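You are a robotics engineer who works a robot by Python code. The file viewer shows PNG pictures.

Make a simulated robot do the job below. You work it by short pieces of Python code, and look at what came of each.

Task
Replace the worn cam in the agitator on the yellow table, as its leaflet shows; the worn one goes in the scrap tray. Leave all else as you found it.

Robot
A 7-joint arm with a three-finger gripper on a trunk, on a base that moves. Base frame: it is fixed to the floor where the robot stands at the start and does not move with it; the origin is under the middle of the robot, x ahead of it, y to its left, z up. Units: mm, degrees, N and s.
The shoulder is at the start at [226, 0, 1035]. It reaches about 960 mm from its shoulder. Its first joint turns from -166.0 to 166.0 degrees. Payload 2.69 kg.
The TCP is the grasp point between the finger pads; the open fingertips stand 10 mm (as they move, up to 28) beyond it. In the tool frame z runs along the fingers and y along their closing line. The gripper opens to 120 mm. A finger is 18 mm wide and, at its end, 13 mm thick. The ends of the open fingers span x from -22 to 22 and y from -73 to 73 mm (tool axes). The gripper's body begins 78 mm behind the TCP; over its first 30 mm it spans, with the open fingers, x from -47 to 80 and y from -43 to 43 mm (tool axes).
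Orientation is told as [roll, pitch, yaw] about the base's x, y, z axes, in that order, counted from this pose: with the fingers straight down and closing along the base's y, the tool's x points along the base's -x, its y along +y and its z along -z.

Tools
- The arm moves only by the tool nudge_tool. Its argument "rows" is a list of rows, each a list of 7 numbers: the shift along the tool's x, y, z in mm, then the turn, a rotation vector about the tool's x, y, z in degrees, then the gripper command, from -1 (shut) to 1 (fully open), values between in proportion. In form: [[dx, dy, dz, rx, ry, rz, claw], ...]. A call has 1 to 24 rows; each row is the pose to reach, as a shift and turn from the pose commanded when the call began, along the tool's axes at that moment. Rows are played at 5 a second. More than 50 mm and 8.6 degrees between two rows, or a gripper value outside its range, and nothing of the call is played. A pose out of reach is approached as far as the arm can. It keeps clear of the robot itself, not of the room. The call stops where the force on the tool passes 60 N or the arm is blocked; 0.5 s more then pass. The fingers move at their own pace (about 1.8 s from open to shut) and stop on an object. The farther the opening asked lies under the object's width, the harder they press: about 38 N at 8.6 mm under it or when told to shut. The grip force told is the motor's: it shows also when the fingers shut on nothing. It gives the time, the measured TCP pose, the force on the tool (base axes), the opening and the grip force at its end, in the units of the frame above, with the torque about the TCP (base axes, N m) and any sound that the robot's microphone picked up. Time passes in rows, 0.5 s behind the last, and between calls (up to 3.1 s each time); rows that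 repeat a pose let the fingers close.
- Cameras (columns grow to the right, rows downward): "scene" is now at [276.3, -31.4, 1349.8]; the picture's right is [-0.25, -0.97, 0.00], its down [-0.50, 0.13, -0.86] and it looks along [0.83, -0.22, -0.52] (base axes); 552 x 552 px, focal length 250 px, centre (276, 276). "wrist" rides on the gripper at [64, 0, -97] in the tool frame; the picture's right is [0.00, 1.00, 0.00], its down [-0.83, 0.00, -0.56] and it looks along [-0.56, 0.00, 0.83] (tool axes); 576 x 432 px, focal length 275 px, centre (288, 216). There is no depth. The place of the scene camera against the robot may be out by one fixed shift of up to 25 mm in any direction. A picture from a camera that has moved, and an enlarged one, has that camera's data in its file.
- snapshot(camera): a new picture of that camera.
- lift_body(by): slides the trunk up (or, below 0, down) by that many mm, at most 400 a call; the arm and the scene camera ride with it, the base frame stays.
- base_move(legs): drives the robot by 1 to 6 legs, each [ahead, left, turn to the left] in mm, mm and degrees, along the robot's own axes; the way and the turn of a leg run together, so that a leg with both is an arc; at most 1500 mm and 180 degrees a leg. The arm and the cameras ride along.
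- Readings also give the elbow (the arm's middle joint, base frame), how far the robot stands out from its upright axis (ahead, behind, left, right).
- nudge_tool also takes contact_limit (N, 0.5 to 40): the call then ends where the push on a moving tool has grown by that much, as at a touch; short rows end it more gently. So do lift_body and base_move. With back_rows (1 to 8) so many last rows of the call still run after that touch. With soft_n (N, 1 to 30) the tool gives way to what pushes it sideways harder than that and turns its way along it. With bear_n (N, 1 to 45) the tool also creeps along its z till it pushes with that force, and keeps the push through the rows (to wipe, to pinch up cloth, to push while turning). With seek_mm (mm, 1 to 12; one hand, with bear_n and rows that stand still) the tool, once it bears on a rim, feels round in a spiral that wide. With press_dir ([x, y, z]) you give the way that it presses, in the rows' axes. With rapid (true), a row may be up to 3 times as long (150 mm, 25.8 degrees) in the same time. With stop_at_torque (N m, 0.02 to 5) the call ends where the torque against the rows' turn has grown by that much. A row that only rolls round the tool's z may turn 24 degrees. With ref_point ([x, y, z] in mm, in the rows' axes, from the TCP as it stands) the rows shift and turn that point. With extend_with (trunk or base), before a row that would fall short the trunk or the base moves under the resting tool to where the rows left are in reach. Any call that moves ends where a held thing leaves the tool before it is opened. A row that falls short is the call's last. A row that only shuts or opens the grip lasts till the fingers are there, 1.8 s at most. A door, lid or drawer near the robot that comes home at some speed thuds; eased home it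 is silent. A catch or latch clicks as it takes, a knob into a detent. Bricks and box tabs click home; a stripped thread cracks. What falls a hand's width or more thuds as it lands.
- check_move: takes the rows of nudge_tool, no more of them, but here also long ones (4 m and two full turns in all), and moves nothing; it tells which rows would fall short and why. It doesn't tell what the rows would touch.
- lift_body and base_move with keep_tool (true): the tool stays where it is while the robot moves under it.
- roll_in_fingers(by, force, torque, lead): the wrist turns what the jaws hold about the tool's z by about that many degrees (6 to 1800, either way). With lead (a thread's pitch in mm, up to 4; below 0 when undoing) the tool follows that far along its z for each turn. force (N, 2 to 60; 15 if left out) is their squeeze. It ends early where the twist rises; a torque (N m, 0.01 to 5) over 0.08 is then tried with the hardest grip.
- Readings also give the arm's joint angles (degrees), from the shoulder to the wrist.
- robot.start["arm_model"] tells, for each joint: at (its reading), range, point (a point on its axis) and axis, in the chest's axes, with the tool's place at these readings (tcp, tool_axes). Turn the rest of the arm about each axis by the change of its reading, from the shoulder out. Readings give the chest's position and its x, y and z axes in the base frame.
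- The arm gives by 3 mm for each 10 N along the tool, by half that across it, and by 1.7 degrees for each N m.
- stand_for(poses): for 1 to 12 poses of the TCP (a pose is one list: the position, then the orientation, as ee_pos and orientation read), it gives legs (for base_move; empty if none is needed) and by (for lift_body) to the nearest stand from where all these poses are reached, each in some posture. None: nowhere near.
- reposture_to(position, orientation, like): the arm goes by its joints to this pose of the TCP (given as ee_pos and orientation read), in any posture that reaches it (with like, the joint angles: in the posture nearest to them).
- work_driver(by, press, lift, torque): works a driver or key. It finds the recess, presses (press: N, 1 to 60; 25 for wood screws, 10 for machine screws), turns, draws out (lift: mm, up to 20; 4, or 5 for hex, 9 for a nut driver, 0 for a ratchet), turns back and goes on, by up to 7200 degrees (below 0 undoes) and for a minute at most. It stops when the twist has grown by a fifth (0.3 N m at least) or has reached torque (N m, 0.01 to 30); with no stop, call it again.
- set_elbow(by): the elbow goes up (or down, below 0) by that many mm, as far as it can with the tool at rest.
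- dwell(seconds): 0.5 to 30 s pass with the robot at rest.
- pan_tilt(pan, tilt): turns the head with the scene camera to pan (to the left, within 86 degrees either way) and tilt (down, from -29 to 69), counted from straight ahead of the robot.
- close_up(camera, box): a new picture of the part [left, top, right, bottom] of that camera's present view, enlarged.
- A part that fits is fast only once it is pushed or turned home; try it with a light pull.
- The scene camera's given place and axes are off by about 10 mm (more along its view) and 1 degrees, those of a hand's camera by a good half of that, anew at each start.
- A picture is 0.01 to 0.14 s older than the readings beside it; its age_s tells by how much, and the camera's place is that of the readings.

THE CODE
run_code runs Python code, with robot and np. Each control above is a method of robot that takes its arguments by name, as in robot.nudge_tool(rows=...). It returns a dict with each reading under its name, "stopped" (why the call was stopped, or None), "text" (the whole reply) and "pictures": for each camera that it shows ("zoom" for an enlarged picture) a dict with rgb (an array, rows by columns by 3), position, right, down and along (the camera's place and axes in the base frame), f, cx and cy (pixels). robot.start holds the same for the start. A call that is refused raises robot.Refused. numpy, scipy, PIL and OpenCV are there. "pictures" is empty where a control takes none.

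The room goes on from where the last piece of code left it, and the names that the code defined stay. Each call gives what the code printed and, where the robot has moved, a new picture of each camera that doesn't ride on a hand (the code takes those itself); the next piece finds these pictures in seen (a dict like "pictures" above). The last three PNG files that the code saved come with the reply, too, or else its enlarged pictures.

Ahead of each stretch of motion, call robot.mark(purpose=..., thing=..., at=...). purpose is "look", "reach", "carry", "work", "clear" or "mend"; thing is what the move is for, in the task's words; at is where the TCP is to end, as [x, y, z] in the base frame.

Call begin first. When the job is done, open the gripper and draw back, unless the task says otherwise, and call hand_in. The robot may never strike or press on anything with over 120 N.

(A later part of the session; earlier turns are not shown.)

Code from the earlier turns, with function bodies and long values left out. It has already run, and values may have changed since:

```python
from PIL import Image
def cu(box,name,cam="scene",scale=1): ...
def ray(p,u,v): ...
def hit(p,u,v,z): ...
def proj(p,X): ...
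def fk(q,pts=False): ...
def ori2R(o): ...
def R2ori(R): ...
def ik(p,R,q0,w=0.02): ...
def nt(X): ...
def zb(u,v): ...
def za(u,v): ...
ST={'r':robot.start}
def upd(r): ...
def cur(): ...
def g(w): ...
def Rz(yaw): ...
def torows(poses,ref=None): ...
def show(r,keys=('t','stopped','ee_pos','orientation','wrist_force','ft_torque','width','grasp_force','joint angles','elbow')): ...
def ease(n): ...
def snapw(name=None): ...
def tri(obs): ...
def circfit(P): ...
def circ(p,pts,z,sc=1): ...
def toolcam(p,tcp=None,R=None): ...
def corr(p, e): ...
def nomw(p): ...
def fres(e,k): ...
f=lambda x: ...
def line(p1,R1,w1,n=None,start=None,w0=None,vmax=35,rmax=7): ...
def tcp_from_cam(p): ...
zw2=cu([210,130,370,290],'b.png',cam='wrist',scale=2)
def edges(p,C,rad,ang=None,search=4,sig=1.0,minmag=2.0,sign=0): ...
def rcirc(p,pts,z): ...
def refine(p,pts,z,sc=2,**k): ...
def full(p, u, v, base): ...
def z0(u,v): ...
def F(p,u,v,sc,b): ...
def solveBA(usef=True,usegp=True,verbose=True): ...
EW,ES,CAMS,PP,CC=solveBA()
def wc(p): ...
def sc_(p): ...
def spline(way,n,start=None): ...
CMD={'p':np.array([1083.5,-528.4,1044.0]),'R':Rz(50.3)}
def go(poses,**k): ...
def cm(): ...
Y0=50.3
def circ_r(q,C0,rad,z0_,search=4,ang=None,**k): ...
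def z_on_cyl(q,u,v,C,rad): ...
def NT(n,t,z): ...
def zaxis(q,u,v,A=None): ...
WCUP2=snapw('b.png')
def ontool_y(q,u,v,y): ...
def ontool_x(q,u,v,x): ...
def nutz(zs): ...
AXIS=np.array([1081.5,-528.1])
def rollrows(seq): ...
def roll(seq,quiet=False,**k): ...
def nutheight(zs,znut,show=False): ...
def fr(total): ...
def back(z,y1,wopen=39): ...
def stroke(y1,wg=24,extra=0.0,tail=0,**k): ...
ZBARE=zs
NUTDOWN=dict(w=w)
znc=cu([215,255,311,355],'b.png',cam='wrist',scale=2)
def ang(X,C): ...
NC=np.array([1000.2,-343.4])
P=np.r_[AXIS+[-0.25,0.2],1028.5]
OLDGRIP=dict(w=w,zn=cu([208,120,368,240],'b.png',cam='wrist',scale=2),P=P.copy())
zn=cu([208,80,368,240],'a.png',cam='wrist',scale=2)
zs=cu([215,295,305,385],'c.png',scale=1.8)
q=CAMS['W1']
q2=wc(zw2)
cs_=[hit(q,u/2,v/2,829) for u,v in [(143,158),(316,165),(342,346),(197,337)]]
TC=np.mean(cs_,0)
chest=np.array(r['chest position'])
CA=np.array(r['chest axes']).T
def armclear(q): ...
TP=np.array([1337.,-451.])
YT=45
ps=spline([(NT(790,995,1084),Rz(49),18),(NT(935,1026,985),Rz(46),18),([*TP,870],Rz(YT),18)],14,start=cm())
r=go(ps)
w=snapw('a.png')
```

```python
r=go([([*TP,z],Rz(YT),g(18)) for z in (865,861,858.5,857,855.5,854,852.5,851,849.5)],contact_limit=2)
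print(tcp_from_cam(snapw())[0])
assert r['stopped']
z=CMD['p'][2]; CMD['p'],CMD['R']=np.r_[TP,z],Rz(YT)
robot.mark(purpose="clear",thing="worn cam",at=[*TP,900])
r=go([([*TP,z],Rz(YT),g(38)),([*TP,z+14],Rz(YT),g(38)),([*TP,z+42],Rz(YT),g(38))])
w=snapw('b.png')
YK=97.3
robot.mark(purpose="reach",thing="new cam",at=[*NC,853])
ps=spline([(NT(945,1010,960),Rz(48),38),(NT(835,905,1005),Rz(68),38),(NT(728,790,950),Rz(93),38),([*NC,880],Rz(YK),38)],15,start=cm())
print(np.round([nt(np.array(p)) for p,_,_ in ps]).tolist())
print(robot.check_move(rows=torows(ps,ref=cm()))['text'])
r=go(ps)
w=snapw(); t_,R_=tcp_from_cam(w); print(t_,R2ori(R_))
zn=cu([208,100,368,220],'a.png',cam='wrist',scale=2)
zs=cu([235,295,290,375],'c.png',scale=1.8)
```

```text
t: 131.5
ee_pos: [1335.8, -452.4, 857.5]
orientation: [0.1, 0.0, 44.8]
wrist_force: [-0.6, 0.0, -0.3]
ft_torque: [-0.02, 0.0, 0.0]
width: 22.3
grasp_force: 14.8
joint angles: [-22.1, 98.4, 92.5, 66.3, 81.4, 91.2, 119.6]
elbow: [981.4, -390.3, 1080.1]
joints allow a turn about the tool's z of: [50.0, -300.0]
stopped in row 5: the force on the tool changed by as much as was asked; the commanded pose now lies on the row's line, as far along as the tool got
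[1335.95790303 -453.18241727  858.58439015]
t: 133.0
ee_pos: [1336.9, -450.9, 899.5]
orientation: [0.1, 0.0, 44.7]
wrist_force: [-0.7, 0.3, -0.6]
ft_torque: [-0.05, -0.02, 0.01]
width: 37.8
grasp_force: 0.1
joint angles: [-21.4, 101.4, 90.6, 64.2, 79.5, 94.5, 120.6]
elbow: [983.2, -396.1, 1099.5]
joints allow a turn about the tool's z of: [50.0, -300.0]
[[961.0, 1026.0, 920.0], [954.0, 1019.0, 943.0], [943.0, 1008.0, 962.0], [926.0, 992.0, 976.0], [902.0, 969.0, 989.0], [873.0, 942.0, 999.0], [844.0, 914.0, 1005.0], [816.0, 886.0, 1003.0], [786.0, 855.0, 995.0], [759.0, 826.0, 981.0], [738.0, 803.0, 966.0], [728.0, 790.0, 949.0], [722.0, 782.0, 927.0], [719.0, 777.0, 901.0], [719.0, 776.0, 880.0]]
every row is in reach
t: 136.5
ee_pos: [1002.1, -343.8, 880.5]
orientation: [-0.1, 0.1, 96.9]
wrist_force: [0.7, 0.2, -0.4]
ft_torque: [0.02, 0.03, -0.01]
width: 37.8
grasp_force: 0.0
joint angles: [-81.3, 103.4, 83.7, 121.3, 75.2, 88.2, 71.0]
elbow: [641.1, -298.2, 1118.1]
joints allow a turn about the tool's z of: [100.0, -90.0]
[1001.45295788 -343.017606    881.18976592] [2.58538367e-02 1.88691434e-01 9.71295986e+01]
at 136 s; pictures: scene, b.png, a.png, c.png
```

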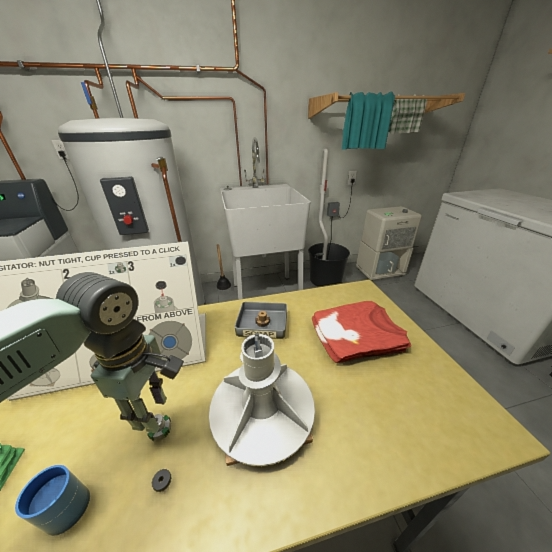

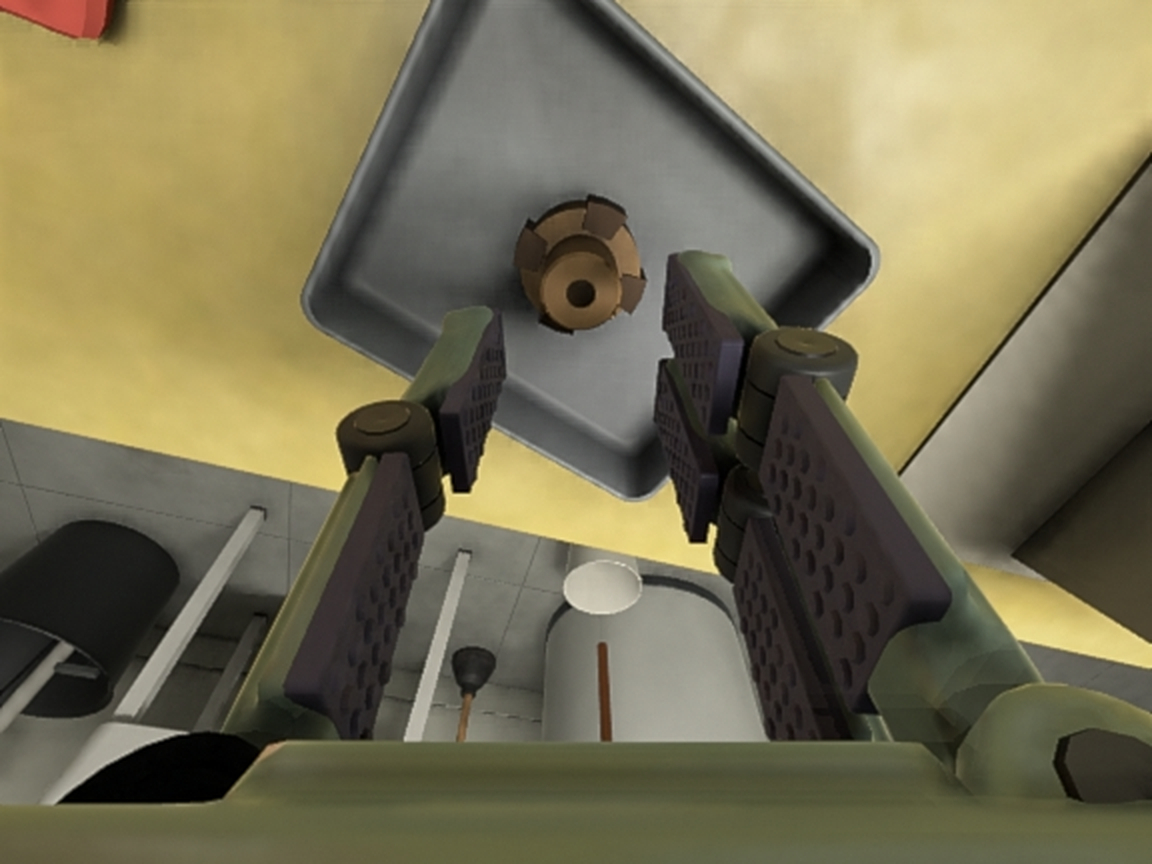

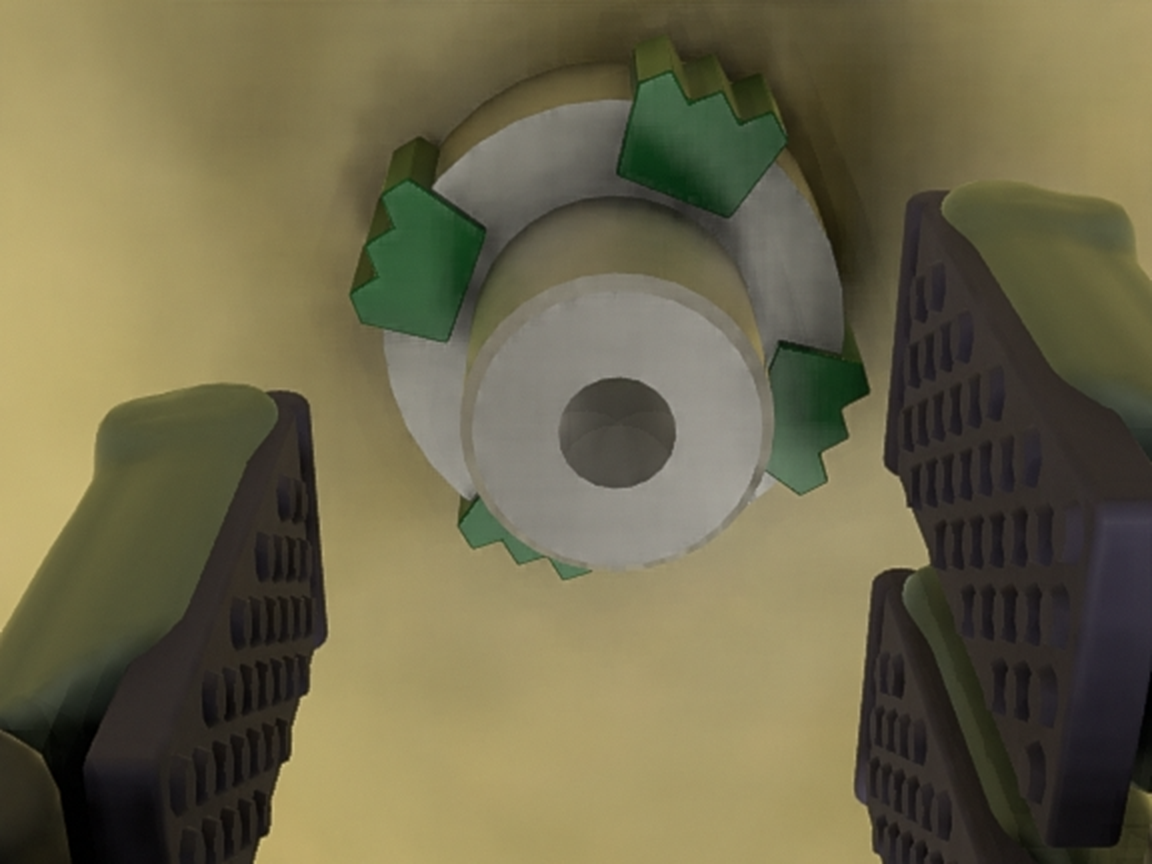

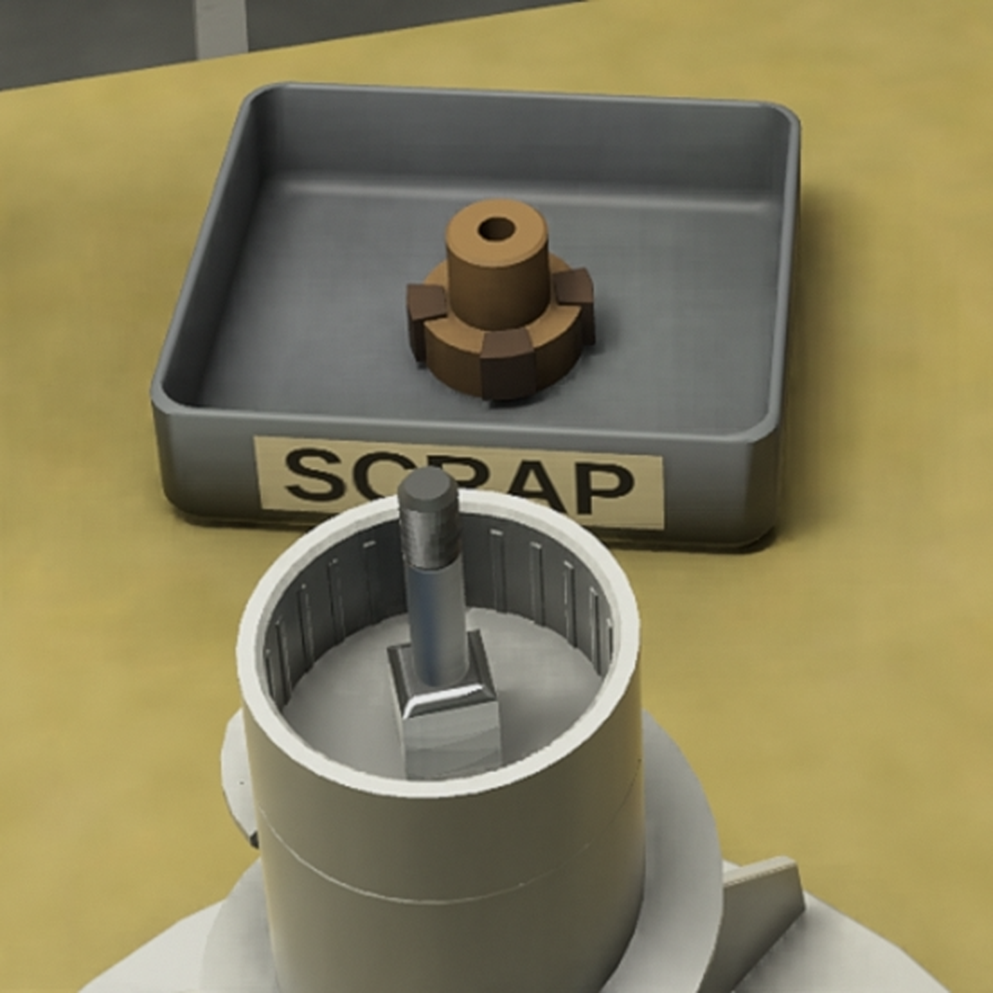

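```python
ZSQ2=zs; ZNEW=zn
q=wc(zn)
print('tri',tri([(q,617/2,433/2),(wc(znc),539/2,705/2),(wc(WCUP2),74/2,117/2)]))
for z in (833,834.5,836): print(z,hit(q,617/2,433/2,z).round(2),circ(q,[(617,377),(559,433),(676,431),(617,488)],z,2),circ(q,[(615,274),(461,425),(774,425),(617,570)],z-1,2))
for a,b in [((618,175),(730,217)),((485,230),(448,341))]:
    A=hit(q,a[0]/2,a[1]/2,815); B=hit(q,b[0]/2,b[1]/2,815); print('edge',round(ang(B,A)%90,1))
# dog corners in a 4-fold pattern
D=[hit(q,u/2,v/2,815) for u,v in [(618,175),(485,230),(779,343),(730,217),(448,341)]]
print('diag',ang(D[2],D[1])%90, (D[1]+D[2])/2, np.linalg.norm(D[1]-D[2]))
qs=sc_(ZSQ2)
for zt_ in (988,989):
    K=[hit(qs,u/1.8,v/1.8,zt_) for u,v in [(388,650),(481,633),(498,701),(403,718)]]
    print([round(ang(K[(i+1)%4],K[i])%90,1) for i in range(4)],np.mean(K,0).round(1),[np.linalg.norm(K[(i+1)%4]-K[i]).round(1) for i in range(4)])
K=[hit(qs,u/1.8,v/1.8,992) for u,v in [(388,650),(481,633)]]
# same measure on the worn cam in the hand
qo=corr(nomw(OLDGRIP['free']),EW)
print('old hole (tool, x=0)',ontool_x(qo,593/2,537/2,0),'dia',circ(qo,[(593,492),(542,537),(644,537),(593,584)],19.2,2))
A=hit(qo,617/2,183/2,53); B=hit(qo,668/2,192/2,53)
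qq=wc(OLDGRIP['zn']); print('stud in tool at old grip',(lambda t,R:R.T@(hit(qq,601/2,518/2,1023.7)-t))(*tcp_from_cam(OLDGRIP['w'])))
```

```text
tri (array([ 999.97027695, -342.58131807,  835.27889615]), [0.3, 0.4, 0.4])
833 [ 999.56 -341.46  833.  ] [ 9.9952e+02 -3.4143e+02  4.5200e+00  1.0000e-02] [ 9.9951e+02 -3.4144e+02  1.2110e+01  2.0000e-02]
834.5 [ 999.66 -342.05  834.5 ] [ 9.9962e+02 -3.4203e+02  4.4700e+00  1.0000e-02] [ 9.9961e+02 -3.4203e+02  1.1990e+01  2.0000e-02]
836 [ 999.77 -342.65  836.  ] [ 9.9973e+02 -3.4262e+02  4.4200e+00  1.0000e-02] [ 9.9971e+02 -3.4262e+02  1.1860e+01  2.0000e-02]
edge 76.8
edge 77.1
diag 75.79153801543578 [ 998.58268813 -347.14368663  815.        ] 26.370680110998457
[np.float64(27.2), np.float64(27.9), np.float64(26.6), np.float64(28.1)] [1081.8 -529.1  988. ] [np.float64(12.9), np.float64(12.3), np.float64(12.8), np.float64(12.1)]
[np.float64(27.2), np.float64(27.9), np.float64(26.6), np.float64(28.1)] [1081.  -529.5  989. ] [np.float64(12.8), np.float64(12.2), np.float64(12.8), np.float64(12.1)]
old hole (tool, x=0) [ 0.          0.03761927 20.07116306] dia [0.25 0.03 4.36 0.01]
stud in tool at old grip [0.6508837 0.0764957 6.7821622]
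at 136 s; pictures: none, as the robot has not moved
```

```python
CMD['p']=np.array([1001.45,-343.0,881.0])
NC=np.array([999.7,-342.2])
robot.mark(purpose="reach",thing="new cam",at=[*NC,852])
r=go([([*NC,z],Rz(YK),g(wd)) for z,wd in ((873,38),(862,36),(854,34),(852,34),(852,34))]+[([*NC,852],Rz(YK),g(16))]*3)
w=snapw(); t_,R_=tcp_from_cam(w); print(t_,R2ori(R_))
zn=cu([208,80,368,240],'a.png',cam='wrist',scale=2)
NEWGRIP=dict(w=w,zn=zn)
```

```text
t: 138.6
ee_pos: [998.8, -342.6, 853.1]
orientation: [-0.1, 0.1, 96.9]
wrist_force: [-0.2, -0.1, 0.0]
mean force: [-0.02, -0.17, 0.02]
ft_torque: [0.0, 0.03, 0.0]
width: 22.4
grasp_force: 22.1
joint angles: [-81.5, 101.5, 87.1, 122.4, 78.6, 86.2, 70.7]
elbow: [640.0, -300.6, 1102.1]
joints allow a turn about the tool's z of: [100.0, -130.0]
[ 998.29688277 -343.02358961  853.9698156 ] [-1.19198867e-01  2.72202067e-02  9.71889657e+01]
at 139 s; pictures: scene, a.png
```

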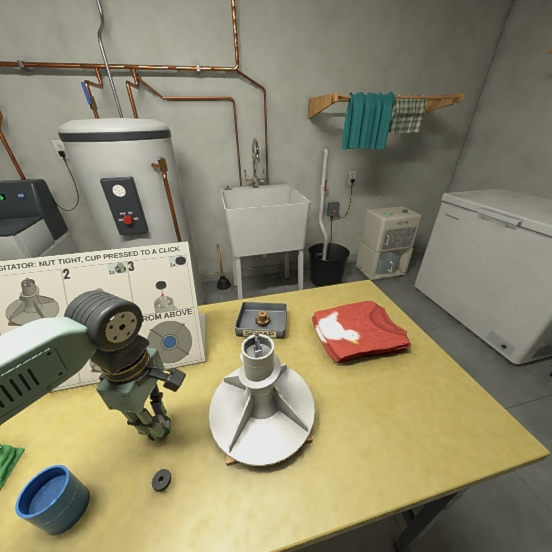

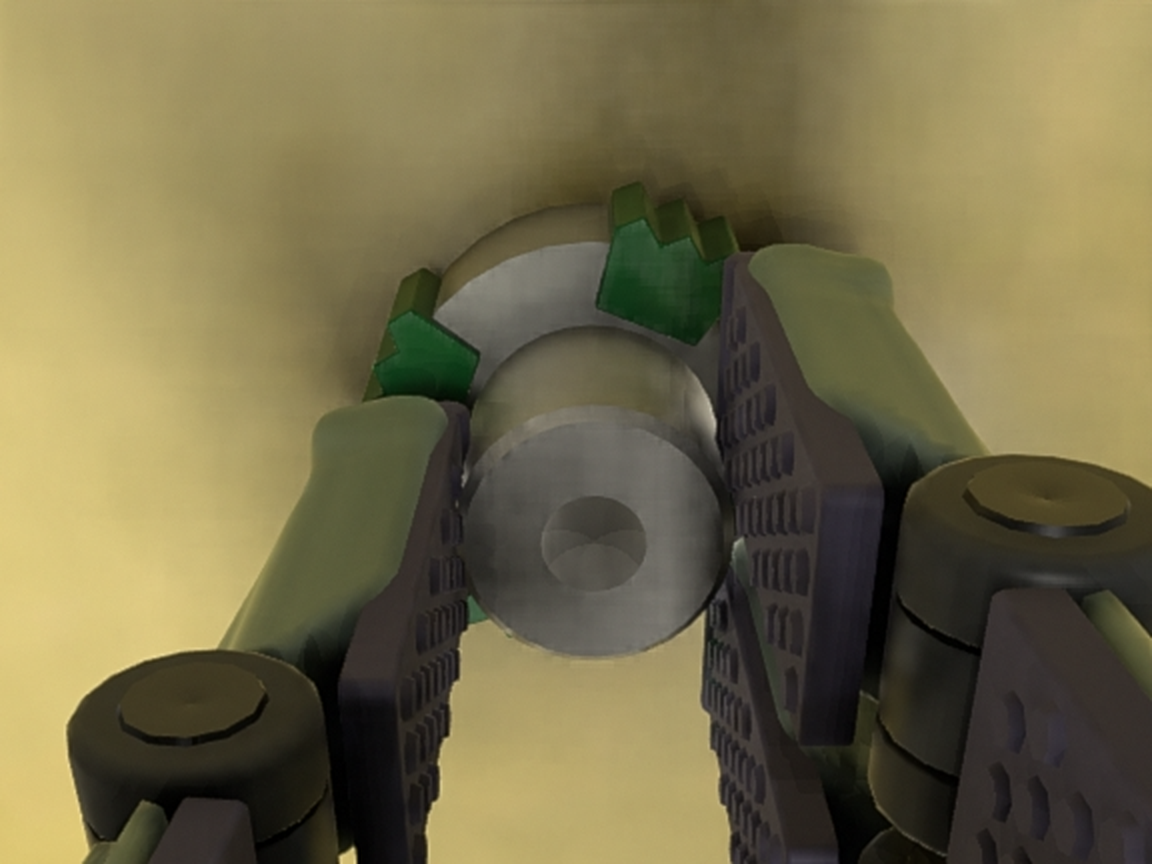

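```python
qo=corr(nomw(zn),EW)
for a,b in [((597,307),(697,344))]:
    A=hit(qo,a[0]/2,a[1]/2,39); B=hit(qo,b[0]/2,b[1]/2,39); print('dog edge in tool',ang(B,A))
print(ontool_x(qo,594/2,543/2,0.2),circ(qo,[(594,496),(541,543),(647,543),(594,591)],19,2))
YI=49.3
CMD['p']=np.array([999.0,-342.6,852.5])
robot.mark(purpose="carry",thing="new cam",at=[*AXIS,1030])
ps=spline([(np.r_[NC+[1,-2],900],Rz(YK-3),16),(NT(714,830,1040),Rz(75),16),(NT(706,930,1100),Rz(55),16),([*AXIS,1086],Rz(YI),16)],16,start=cm())
print(np.round([nt(np.array(p)) for p,_,_ in ps]).tolist())
r=go(ps+[ps[-1]])
w=snapw(); t_,R_=tcp_from_cam(w); print(t_,R2ori(R_))
zn=cu([208,80,368,240],'a.png',cam='wrist',scale=2)
zs=cu([215,295,305,385],'c.png',scale=1.8)
```

```text
dog edge in tool 110.5742733169901
[ 0.2         0.11104311 18.50814403] [-0.18  0.11  4.53  0.02]
[[718.0, 775.0, 866.0], [718.0, 775.0, 883.0], [719.0, 777.0, 903.0], [719.0, 780.0, 926.0], [718.0, 787.0, 952.0], [717.0, 796.0, 979.0], [716.0, 808.0, 1005.0], [715.0, 822.0, 1029.0], [713.0, 837.0, 1048.0], [712.0, 858.0, 1068.0], [710.0, 882.0, 1084.0], [708.0, 906.0, 1096.0], [706.0, 928.0, 1100.0], [705.0, 947.0, 1098.0], [704.0, 964.0, 1092.0], [703.0, 977.0, 1086.0]]
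t: 142.4
ee_pos: [1081.3, -527.0, 1085.9]
orientation: [0.2, -0.2, 49.1]
wrist_force: [-0.2, 0.0, 0.5]
ft_torque: [0.01, 0.03, 0.02]
width: 22.4
grasp_force: 22.1
joint angles: [-54.0, 116.6, 60.6, 109.7, 53.9, 105.4, 91.7]
elbow: [798.5, -332.5, 1205.9]
joints allow a turn about the tool's z of: [80.0, -270.0]
[1081.05932361 -527.35700443 1086.53718048] [ 0.18763526 -0.12214745 49.38070484]
at 142 s; pictures: scene, a.png, c.png
```

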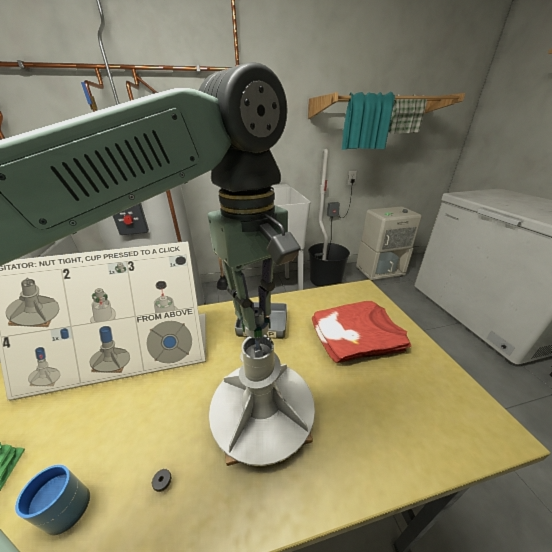

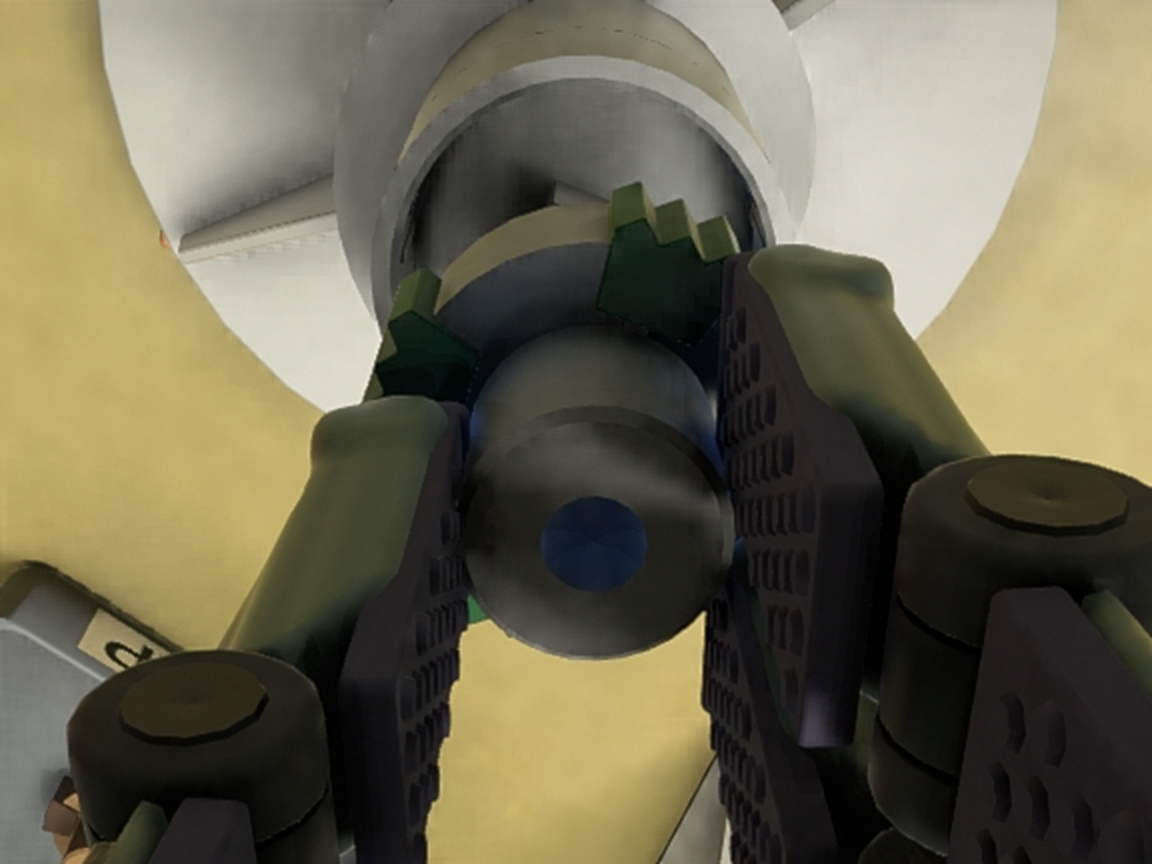

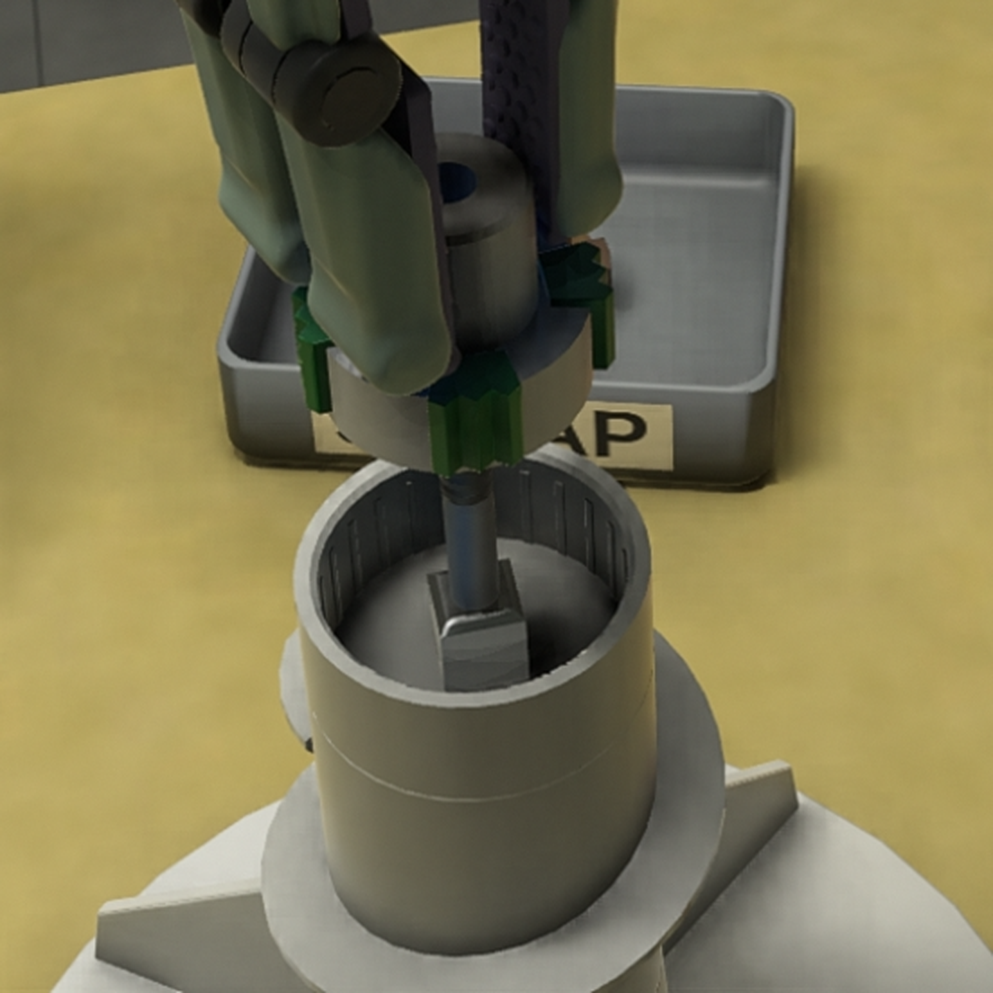

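```python
for zz,nm in ((zn,'new'),(OLDGRIP['free'],'old')):
    q=wc(zz); C=np.r_[AXIS,996]
    for _ in range(2):
        E=edges(q,C,27,ang=np.arange(165,300,3),search=3); C,rr,E,sd=rcirc(q,E,996)
    t_,R_=tcp_from_cam(zz); print(nm,C.round(2),round(rr,2),len(E),round(sd,2),'rim - tcp',(C-t_)[:2].round(2))
P=AXIS+[0.1,-0.2]
robot.mark(purpose="carry",thing="new cam",at=[*P,1029])
r=go([([*P,z],Rz(YI),g(16)) for z in (1081,1076,1071,1067,1064,1061,1057,1053,1050,1047,1044,1042,1040,1037,1034,1031,1029,1027.5,1026)],contact_limit=7)
w=snapw(); t_,R_=tcp_from_cam(w); print(t_,R2ori(R_))
zn=cu([208,120,368,240],'a.png',cam='wrist',scale=2)
zs=cu([225,310,295,380],'c.png',scale=1.8)
```

```text
new [1081.09 -527.83  996.  ] 26.5 38 0.04 rim - tcp [ 0.03 -0.48]
old [1081.87 -528.57  996.  ] 26.66 23 0.28 rim - tcp [-0.67 -0.32]
t: 146.4
ee_pos: [1082.5, -527.7, 1027.4]
orientation: [0.2, -0.3, 49.2]
wrist_force: [-0.1, 3.4, 4.7]
ft_torque: [0.03, 0.03, -0.01]
width: 22.4
grasp_force: 22.2
joint angles: [-54.6, 112.4, 65.2, 116.6, 58.8, 100.4, 89.6]
elbow: [799.3, -319.5, 1179.4]
joints allow a turn about the tool's z of: [90.0, -270.0]
[1080.608761  -528.9090716 1027.6411486] [ 0.24758045 -0.21446887 49.46821817]
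at 146 s; pictures: scene, a.png, c.png
```

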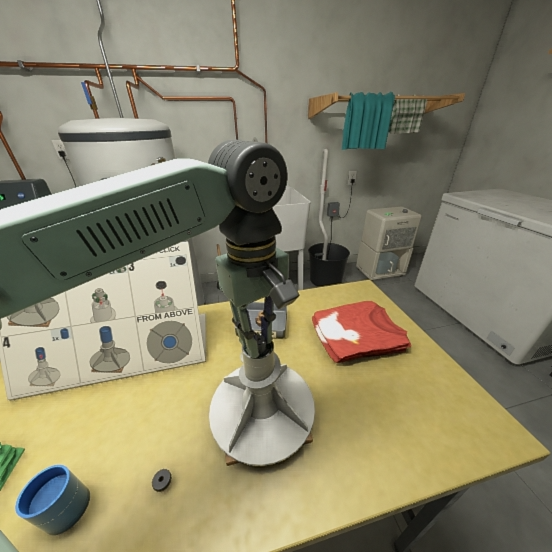

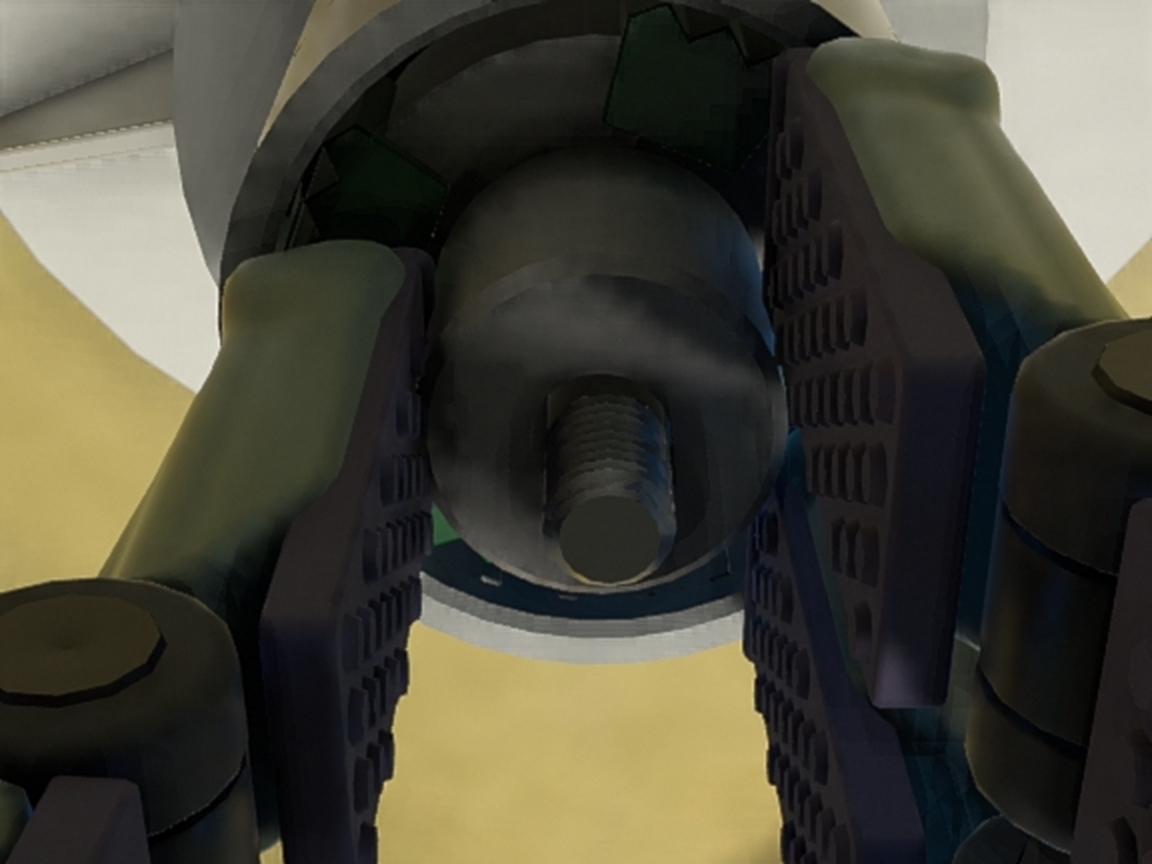

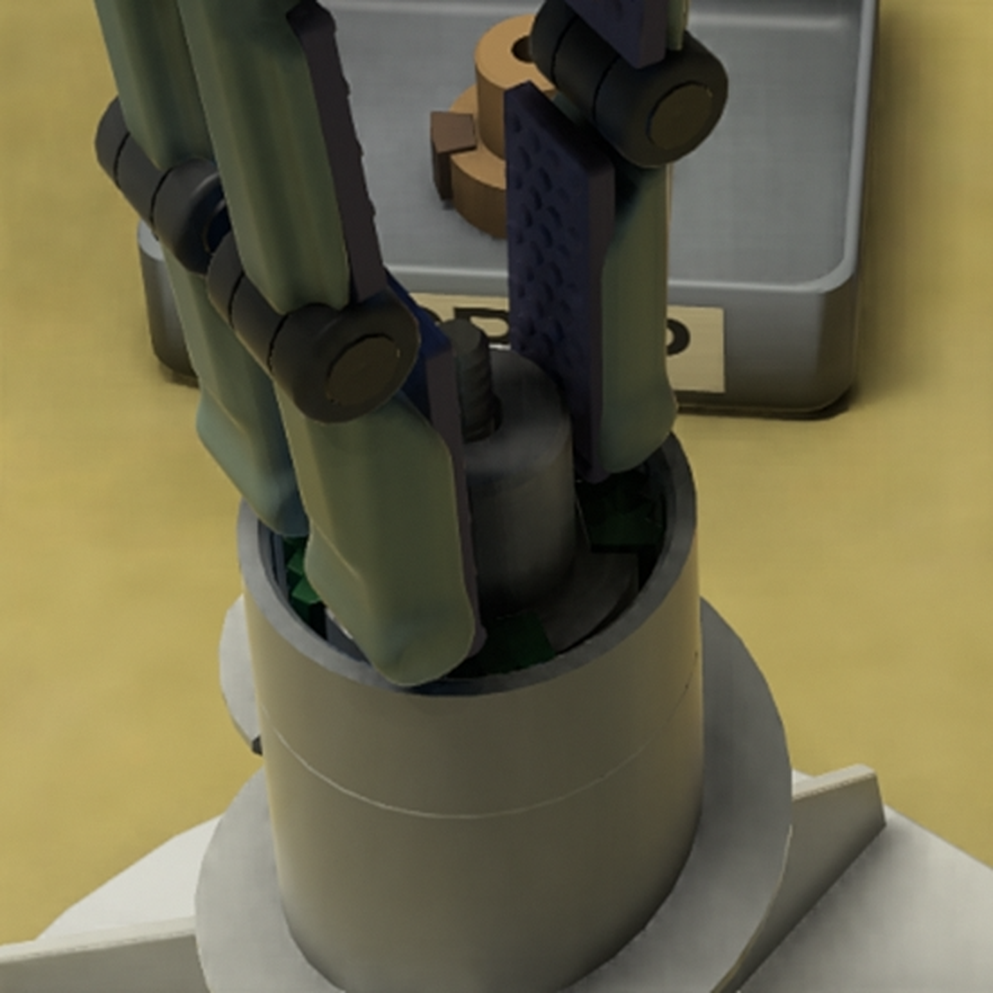

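```python
Pn=CMD['p'].copy()
robot.mark(purpose="clear",thing="new cam",at=[*P,1066])
r=go([(Pn,Rz(YI),g(38)),(Pn+[0,0,16],Rz(YI),g(38)),(Pn+[0,0,40],Rz(YI),g(38))])
zseat=cu([225,295,295,365],'c.png',scale=1.8)
q=wc(NUTDOWN['after']); print('nut',[hit(q,598/2,331/2,z).round(2) for z in (812,813,814)],[circ(q,[(598,154),(424,315),(771,320),(598,492)],z,2) for z in (812,813,814)])
NUTP=hit(q,598/2,331/2,813.3)[:2]
YN2=105
robot.mark(purpose="reach",thing="nut",at=[*NUTP,831])
ps=spline([(NT(685,900,1060),Rz(62),42),(NT(640,810,960),Rz(90),42),([*NUTP,858],Rz(YN2),42)],13,start=cm())
print(np.round([nt(np.array(p)) for p,_,_ in ps]).tolist())
print(robot.check_move(rows=torows(ps+[([*NUTP,831],Rz(YN2),0)],ref=cm()))['text'])
for zz,hub in ((ZBARE,None),(zseat,None)):
    Image.fromarray(zz['rgb']).crop((100,270,420,552)).resize((960,846),Image.LANCZOS).save('a.png' if zz is ZBARE else 'b.png')
```

```text
t: 148.4
ee_pos: [1081.7, -530.6, 1065.5]
orientation: [0.2, 0.0, 49.1]
wrist_force: [-0.7, -0.2, -0.6]
ft_torque: [0.02, 0.0, 0.01]
width: 37.3
grasp_force: 0.0
joint angles: [-54.0, 114.8, 61.7, 112.4, 55.5, 104.0, 90.4]
elbow: [800.3, -327.9, 1195.8]
joints allow a turn about the tool's z of: [80.0, -260.0]
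nut [array([ 926.67, -399.26,  812.  ]), array([ 926.45, -399.54,  813.  ]), array([ 926.23, -399.81,  814.  ])] [array([ 926.73, -399.29,   13.99,    0.  ]), array([ 926.5 , -399.56,   13.9 ,    0.  ]), array([ 926.28, -399.83,   13.81,    0.  ])]
[[700.0, 961.0, 1066.0], [696.0, 940.0, 1065.0], [690.0, 916.0, 1062.0], [683.0, 894.0, 1059.0], [673.0, 871.0, 1046.0], [662.0, 848.0, 1025.0], [651.0, 828.0, 998.0], [642.0, 814.0, 970.0], [637.0, 805.0, 945.0], [633.0, 798.0, 920.0], [630.0, 794.0, 896.0], [628.0, 791.0, 874.0], [627.0, 790.0, 858.0]]
every row is in reach
at 148 s; pictures: scene, c.png, a.png, b.png
```

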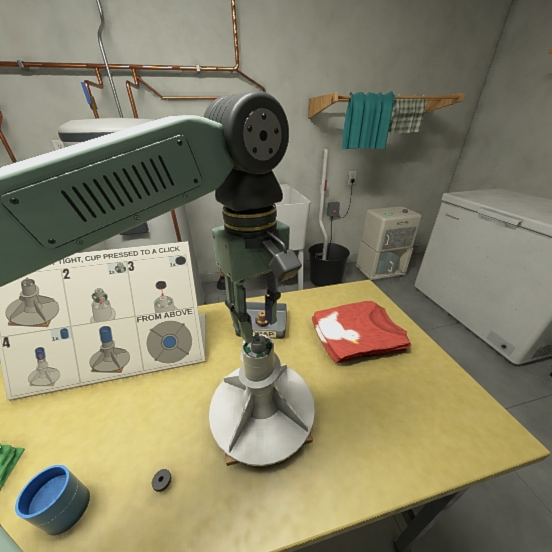

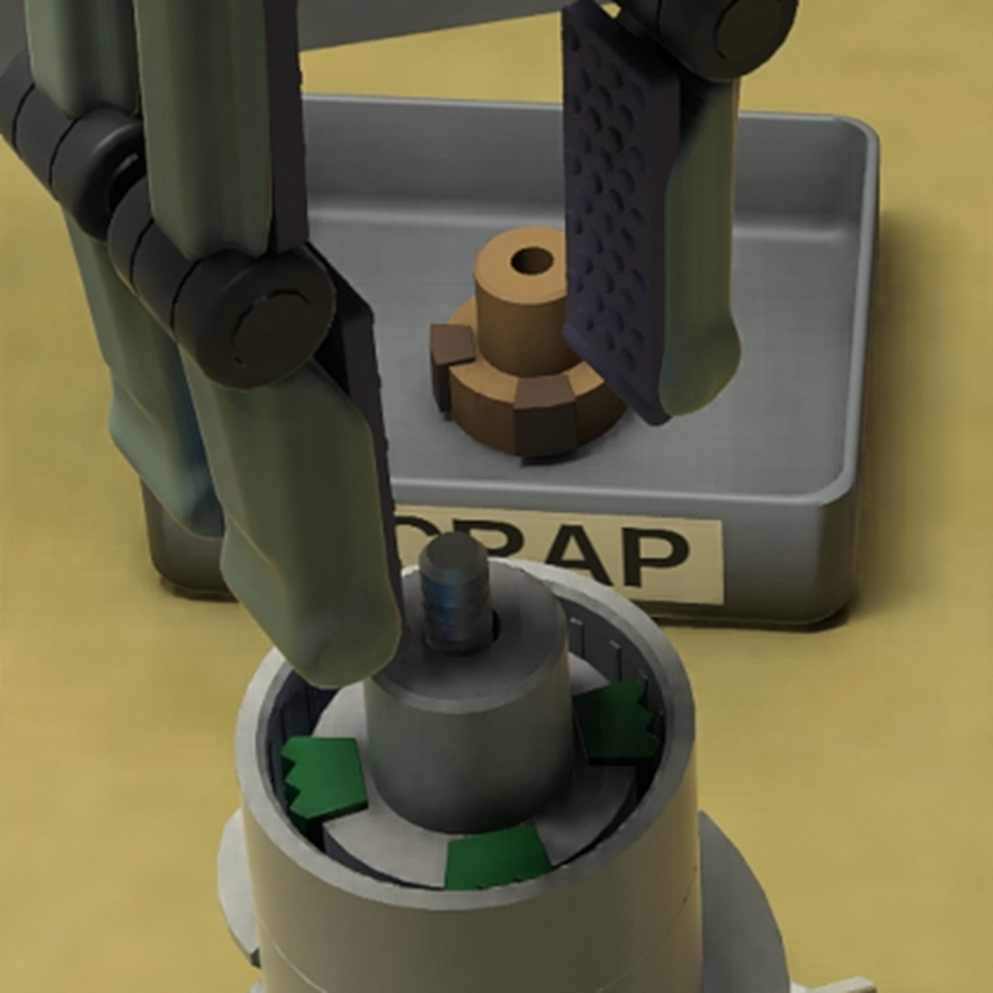

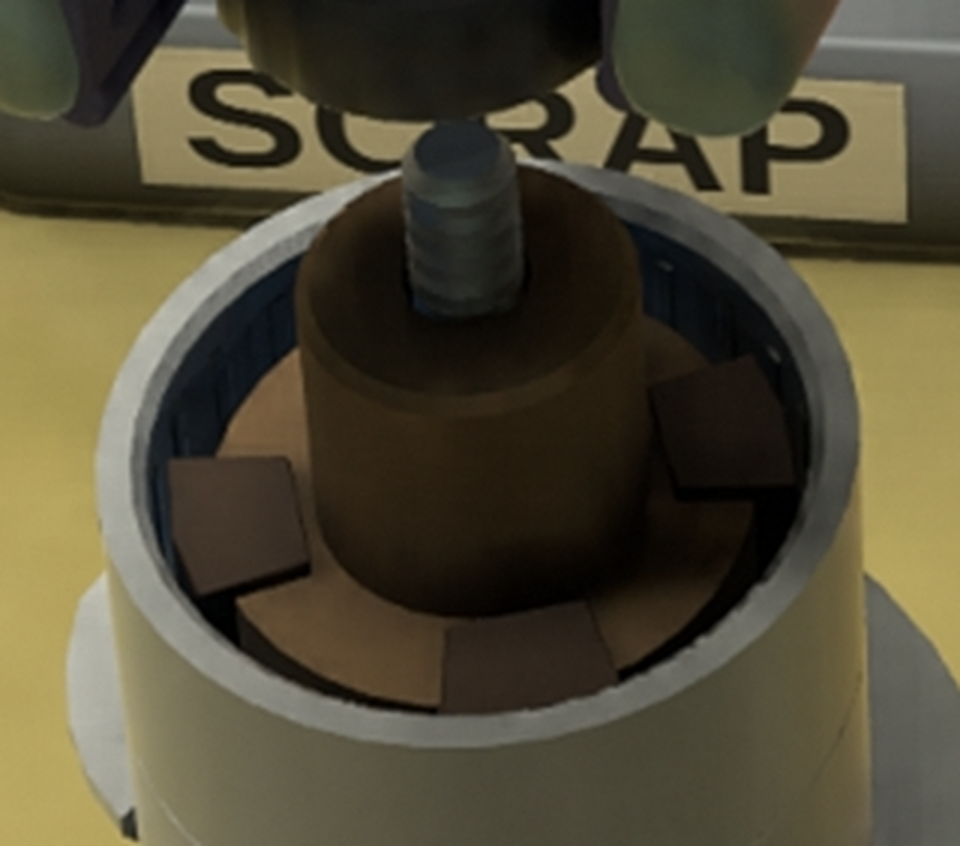

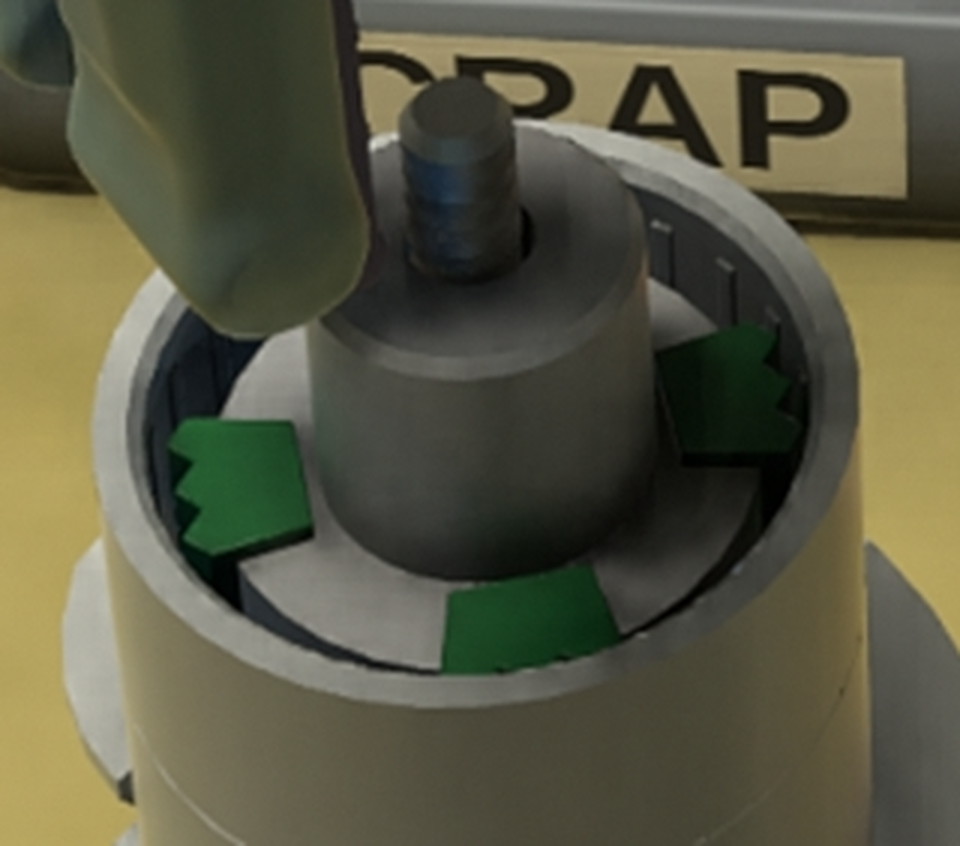

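```python
r=go(ps)
w=snapw(); t_,R_=tcp_from_cam(w); print(t_,R2ori(R_))
zn=cu([208,100,368,220],'a.png',cam='wrist',scale=2)
q=wc(zn)
for z in (812,813):
    C=np.r_[NUTP,z]; rr=14
    for s_ in (14,5,3):
        E=edges(q,C,rr,ang=np.arange(YN2-80,YN2+80,3),search=s_); C,rr,E,sd=rcirc(q,E,z)
    print(C.round(2),round(rr,2),len(E),round(sd,2),(C-t_).round(2))
```

```text
t: 151.5
ee_pos: [927.7, -400.1, 857.7]
orientation: [0.3, 0.0, 104.8]
wrist_force: [-0.4, -0.1, 0.8]
ft_torque: [0.0, -0.02, -0.04]
width: 41.7
grasp_force: 0.1
joint angles: [-92.2, 98.5, 80.7, 138.6, 77.2, 89.9, 56.7]
elbow: [576.1, -317.5, 1088.9]
joints allow a turn about the tool's z of: [110.0, -120.0]
[ 925.71570416 -401.32210391  859.35432679] [3.36388956e-01 4.24092330e-02 1.05082214e+02]
[ 925.35 -398.94  812.  ] 14.6 54 0.15 [ -0.36   2.38 -47.35]
[ 925.47 -399.34  813.  ] 14.5 54 0.15 [ -0.24   1.98 -46.35]
at 151 s; pictures: scene, a.png
```

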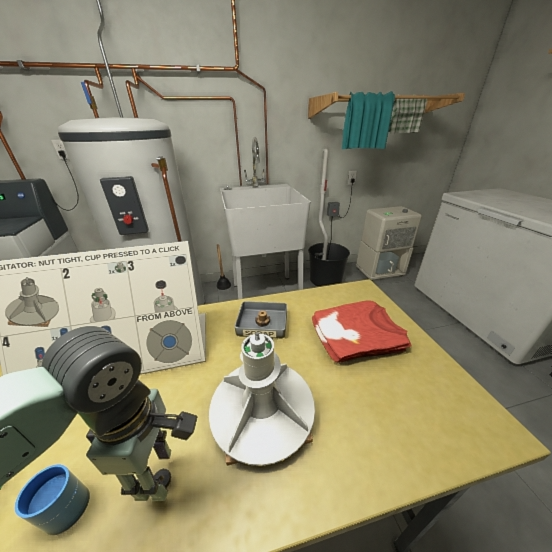

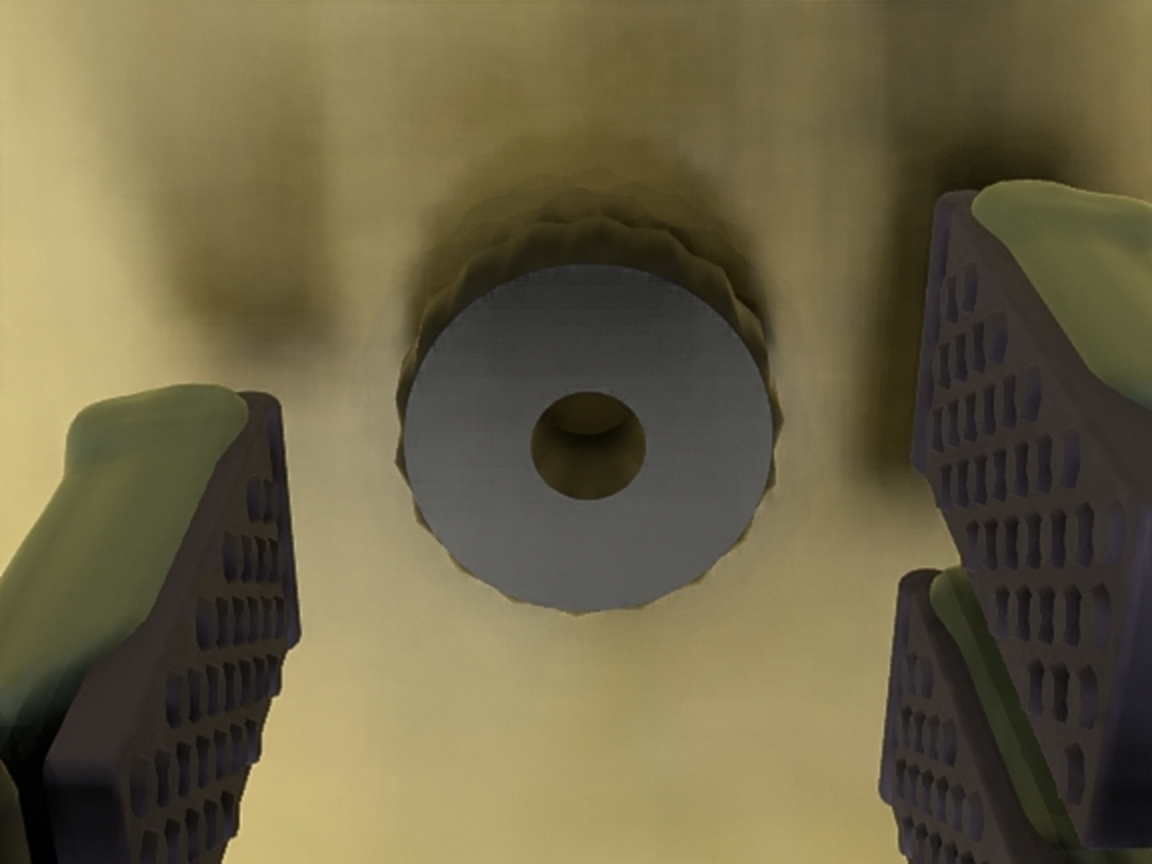

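```python
print([circ(q,[(588,264),(404,430),(773,435),(588,611)],z,2) for z in (812,813)])
H=hit(q,588/2,446/2,812.6); off=(H-t_)[:2]; print(H,off)
Pn=CMD['p'][:2]+off
dz=(t_[2]-0.5)-CMD['p'][2]; print(dz)
zg=830.2-dz
r=go([([*Pn,z],Rz(YN2),g(wd)) for z,wd in ((850,42),(840,40),(zg+2,39),(zg,39),(zg,39))]+[([*Pn,zg],Rz(YN2),g(24))]*2)
w=snapw(); t_,R_=tcp_from_cam(w); print(t_,R2ori(R_))
zn=cu([208,120,368,240],'a.png',cam='wrist',scale=2); NUT2=dict(zn=zn)
```

```text
[array([ 9.2528e+02, -3.9869e+02,  1.4170e+01,  2.0000e-02]), array([ 9.2540e+02, -3.9909e+02,  1.4070e+01,  2.0000e-02])]
[ 925.39220057 -398.95304892  812.6       ] [-0.32350359  2.369055  ]
0.8543267858143508
t: 153.5
ee_pos: [927.1, -397.1, 829.7]
orientation: [0.2, 0.0, 104.7]
wrist_force: [-0.2, 0.8, 0.0]
mean force: [0.06, 0.2, 0.04]
ft_torque: [0.01, 0.01, 0.01]
width: 29.6
grasp_force: 17.8
joint angles: [-92.2, 96.7, 85.5, 139.0, 82.0, 88.0, 56.9]
elbow: [575.6, -318.1, 1072.7]
joints allow a turn about the tool's z of: [110.0, -200.0]
[ 927.03775184 -397.19676874  829.4313437 ] [2.17044948e-01 6.21384659e-02 1.05065223e+02]
at 154 s; pictures: scene, a.png
```

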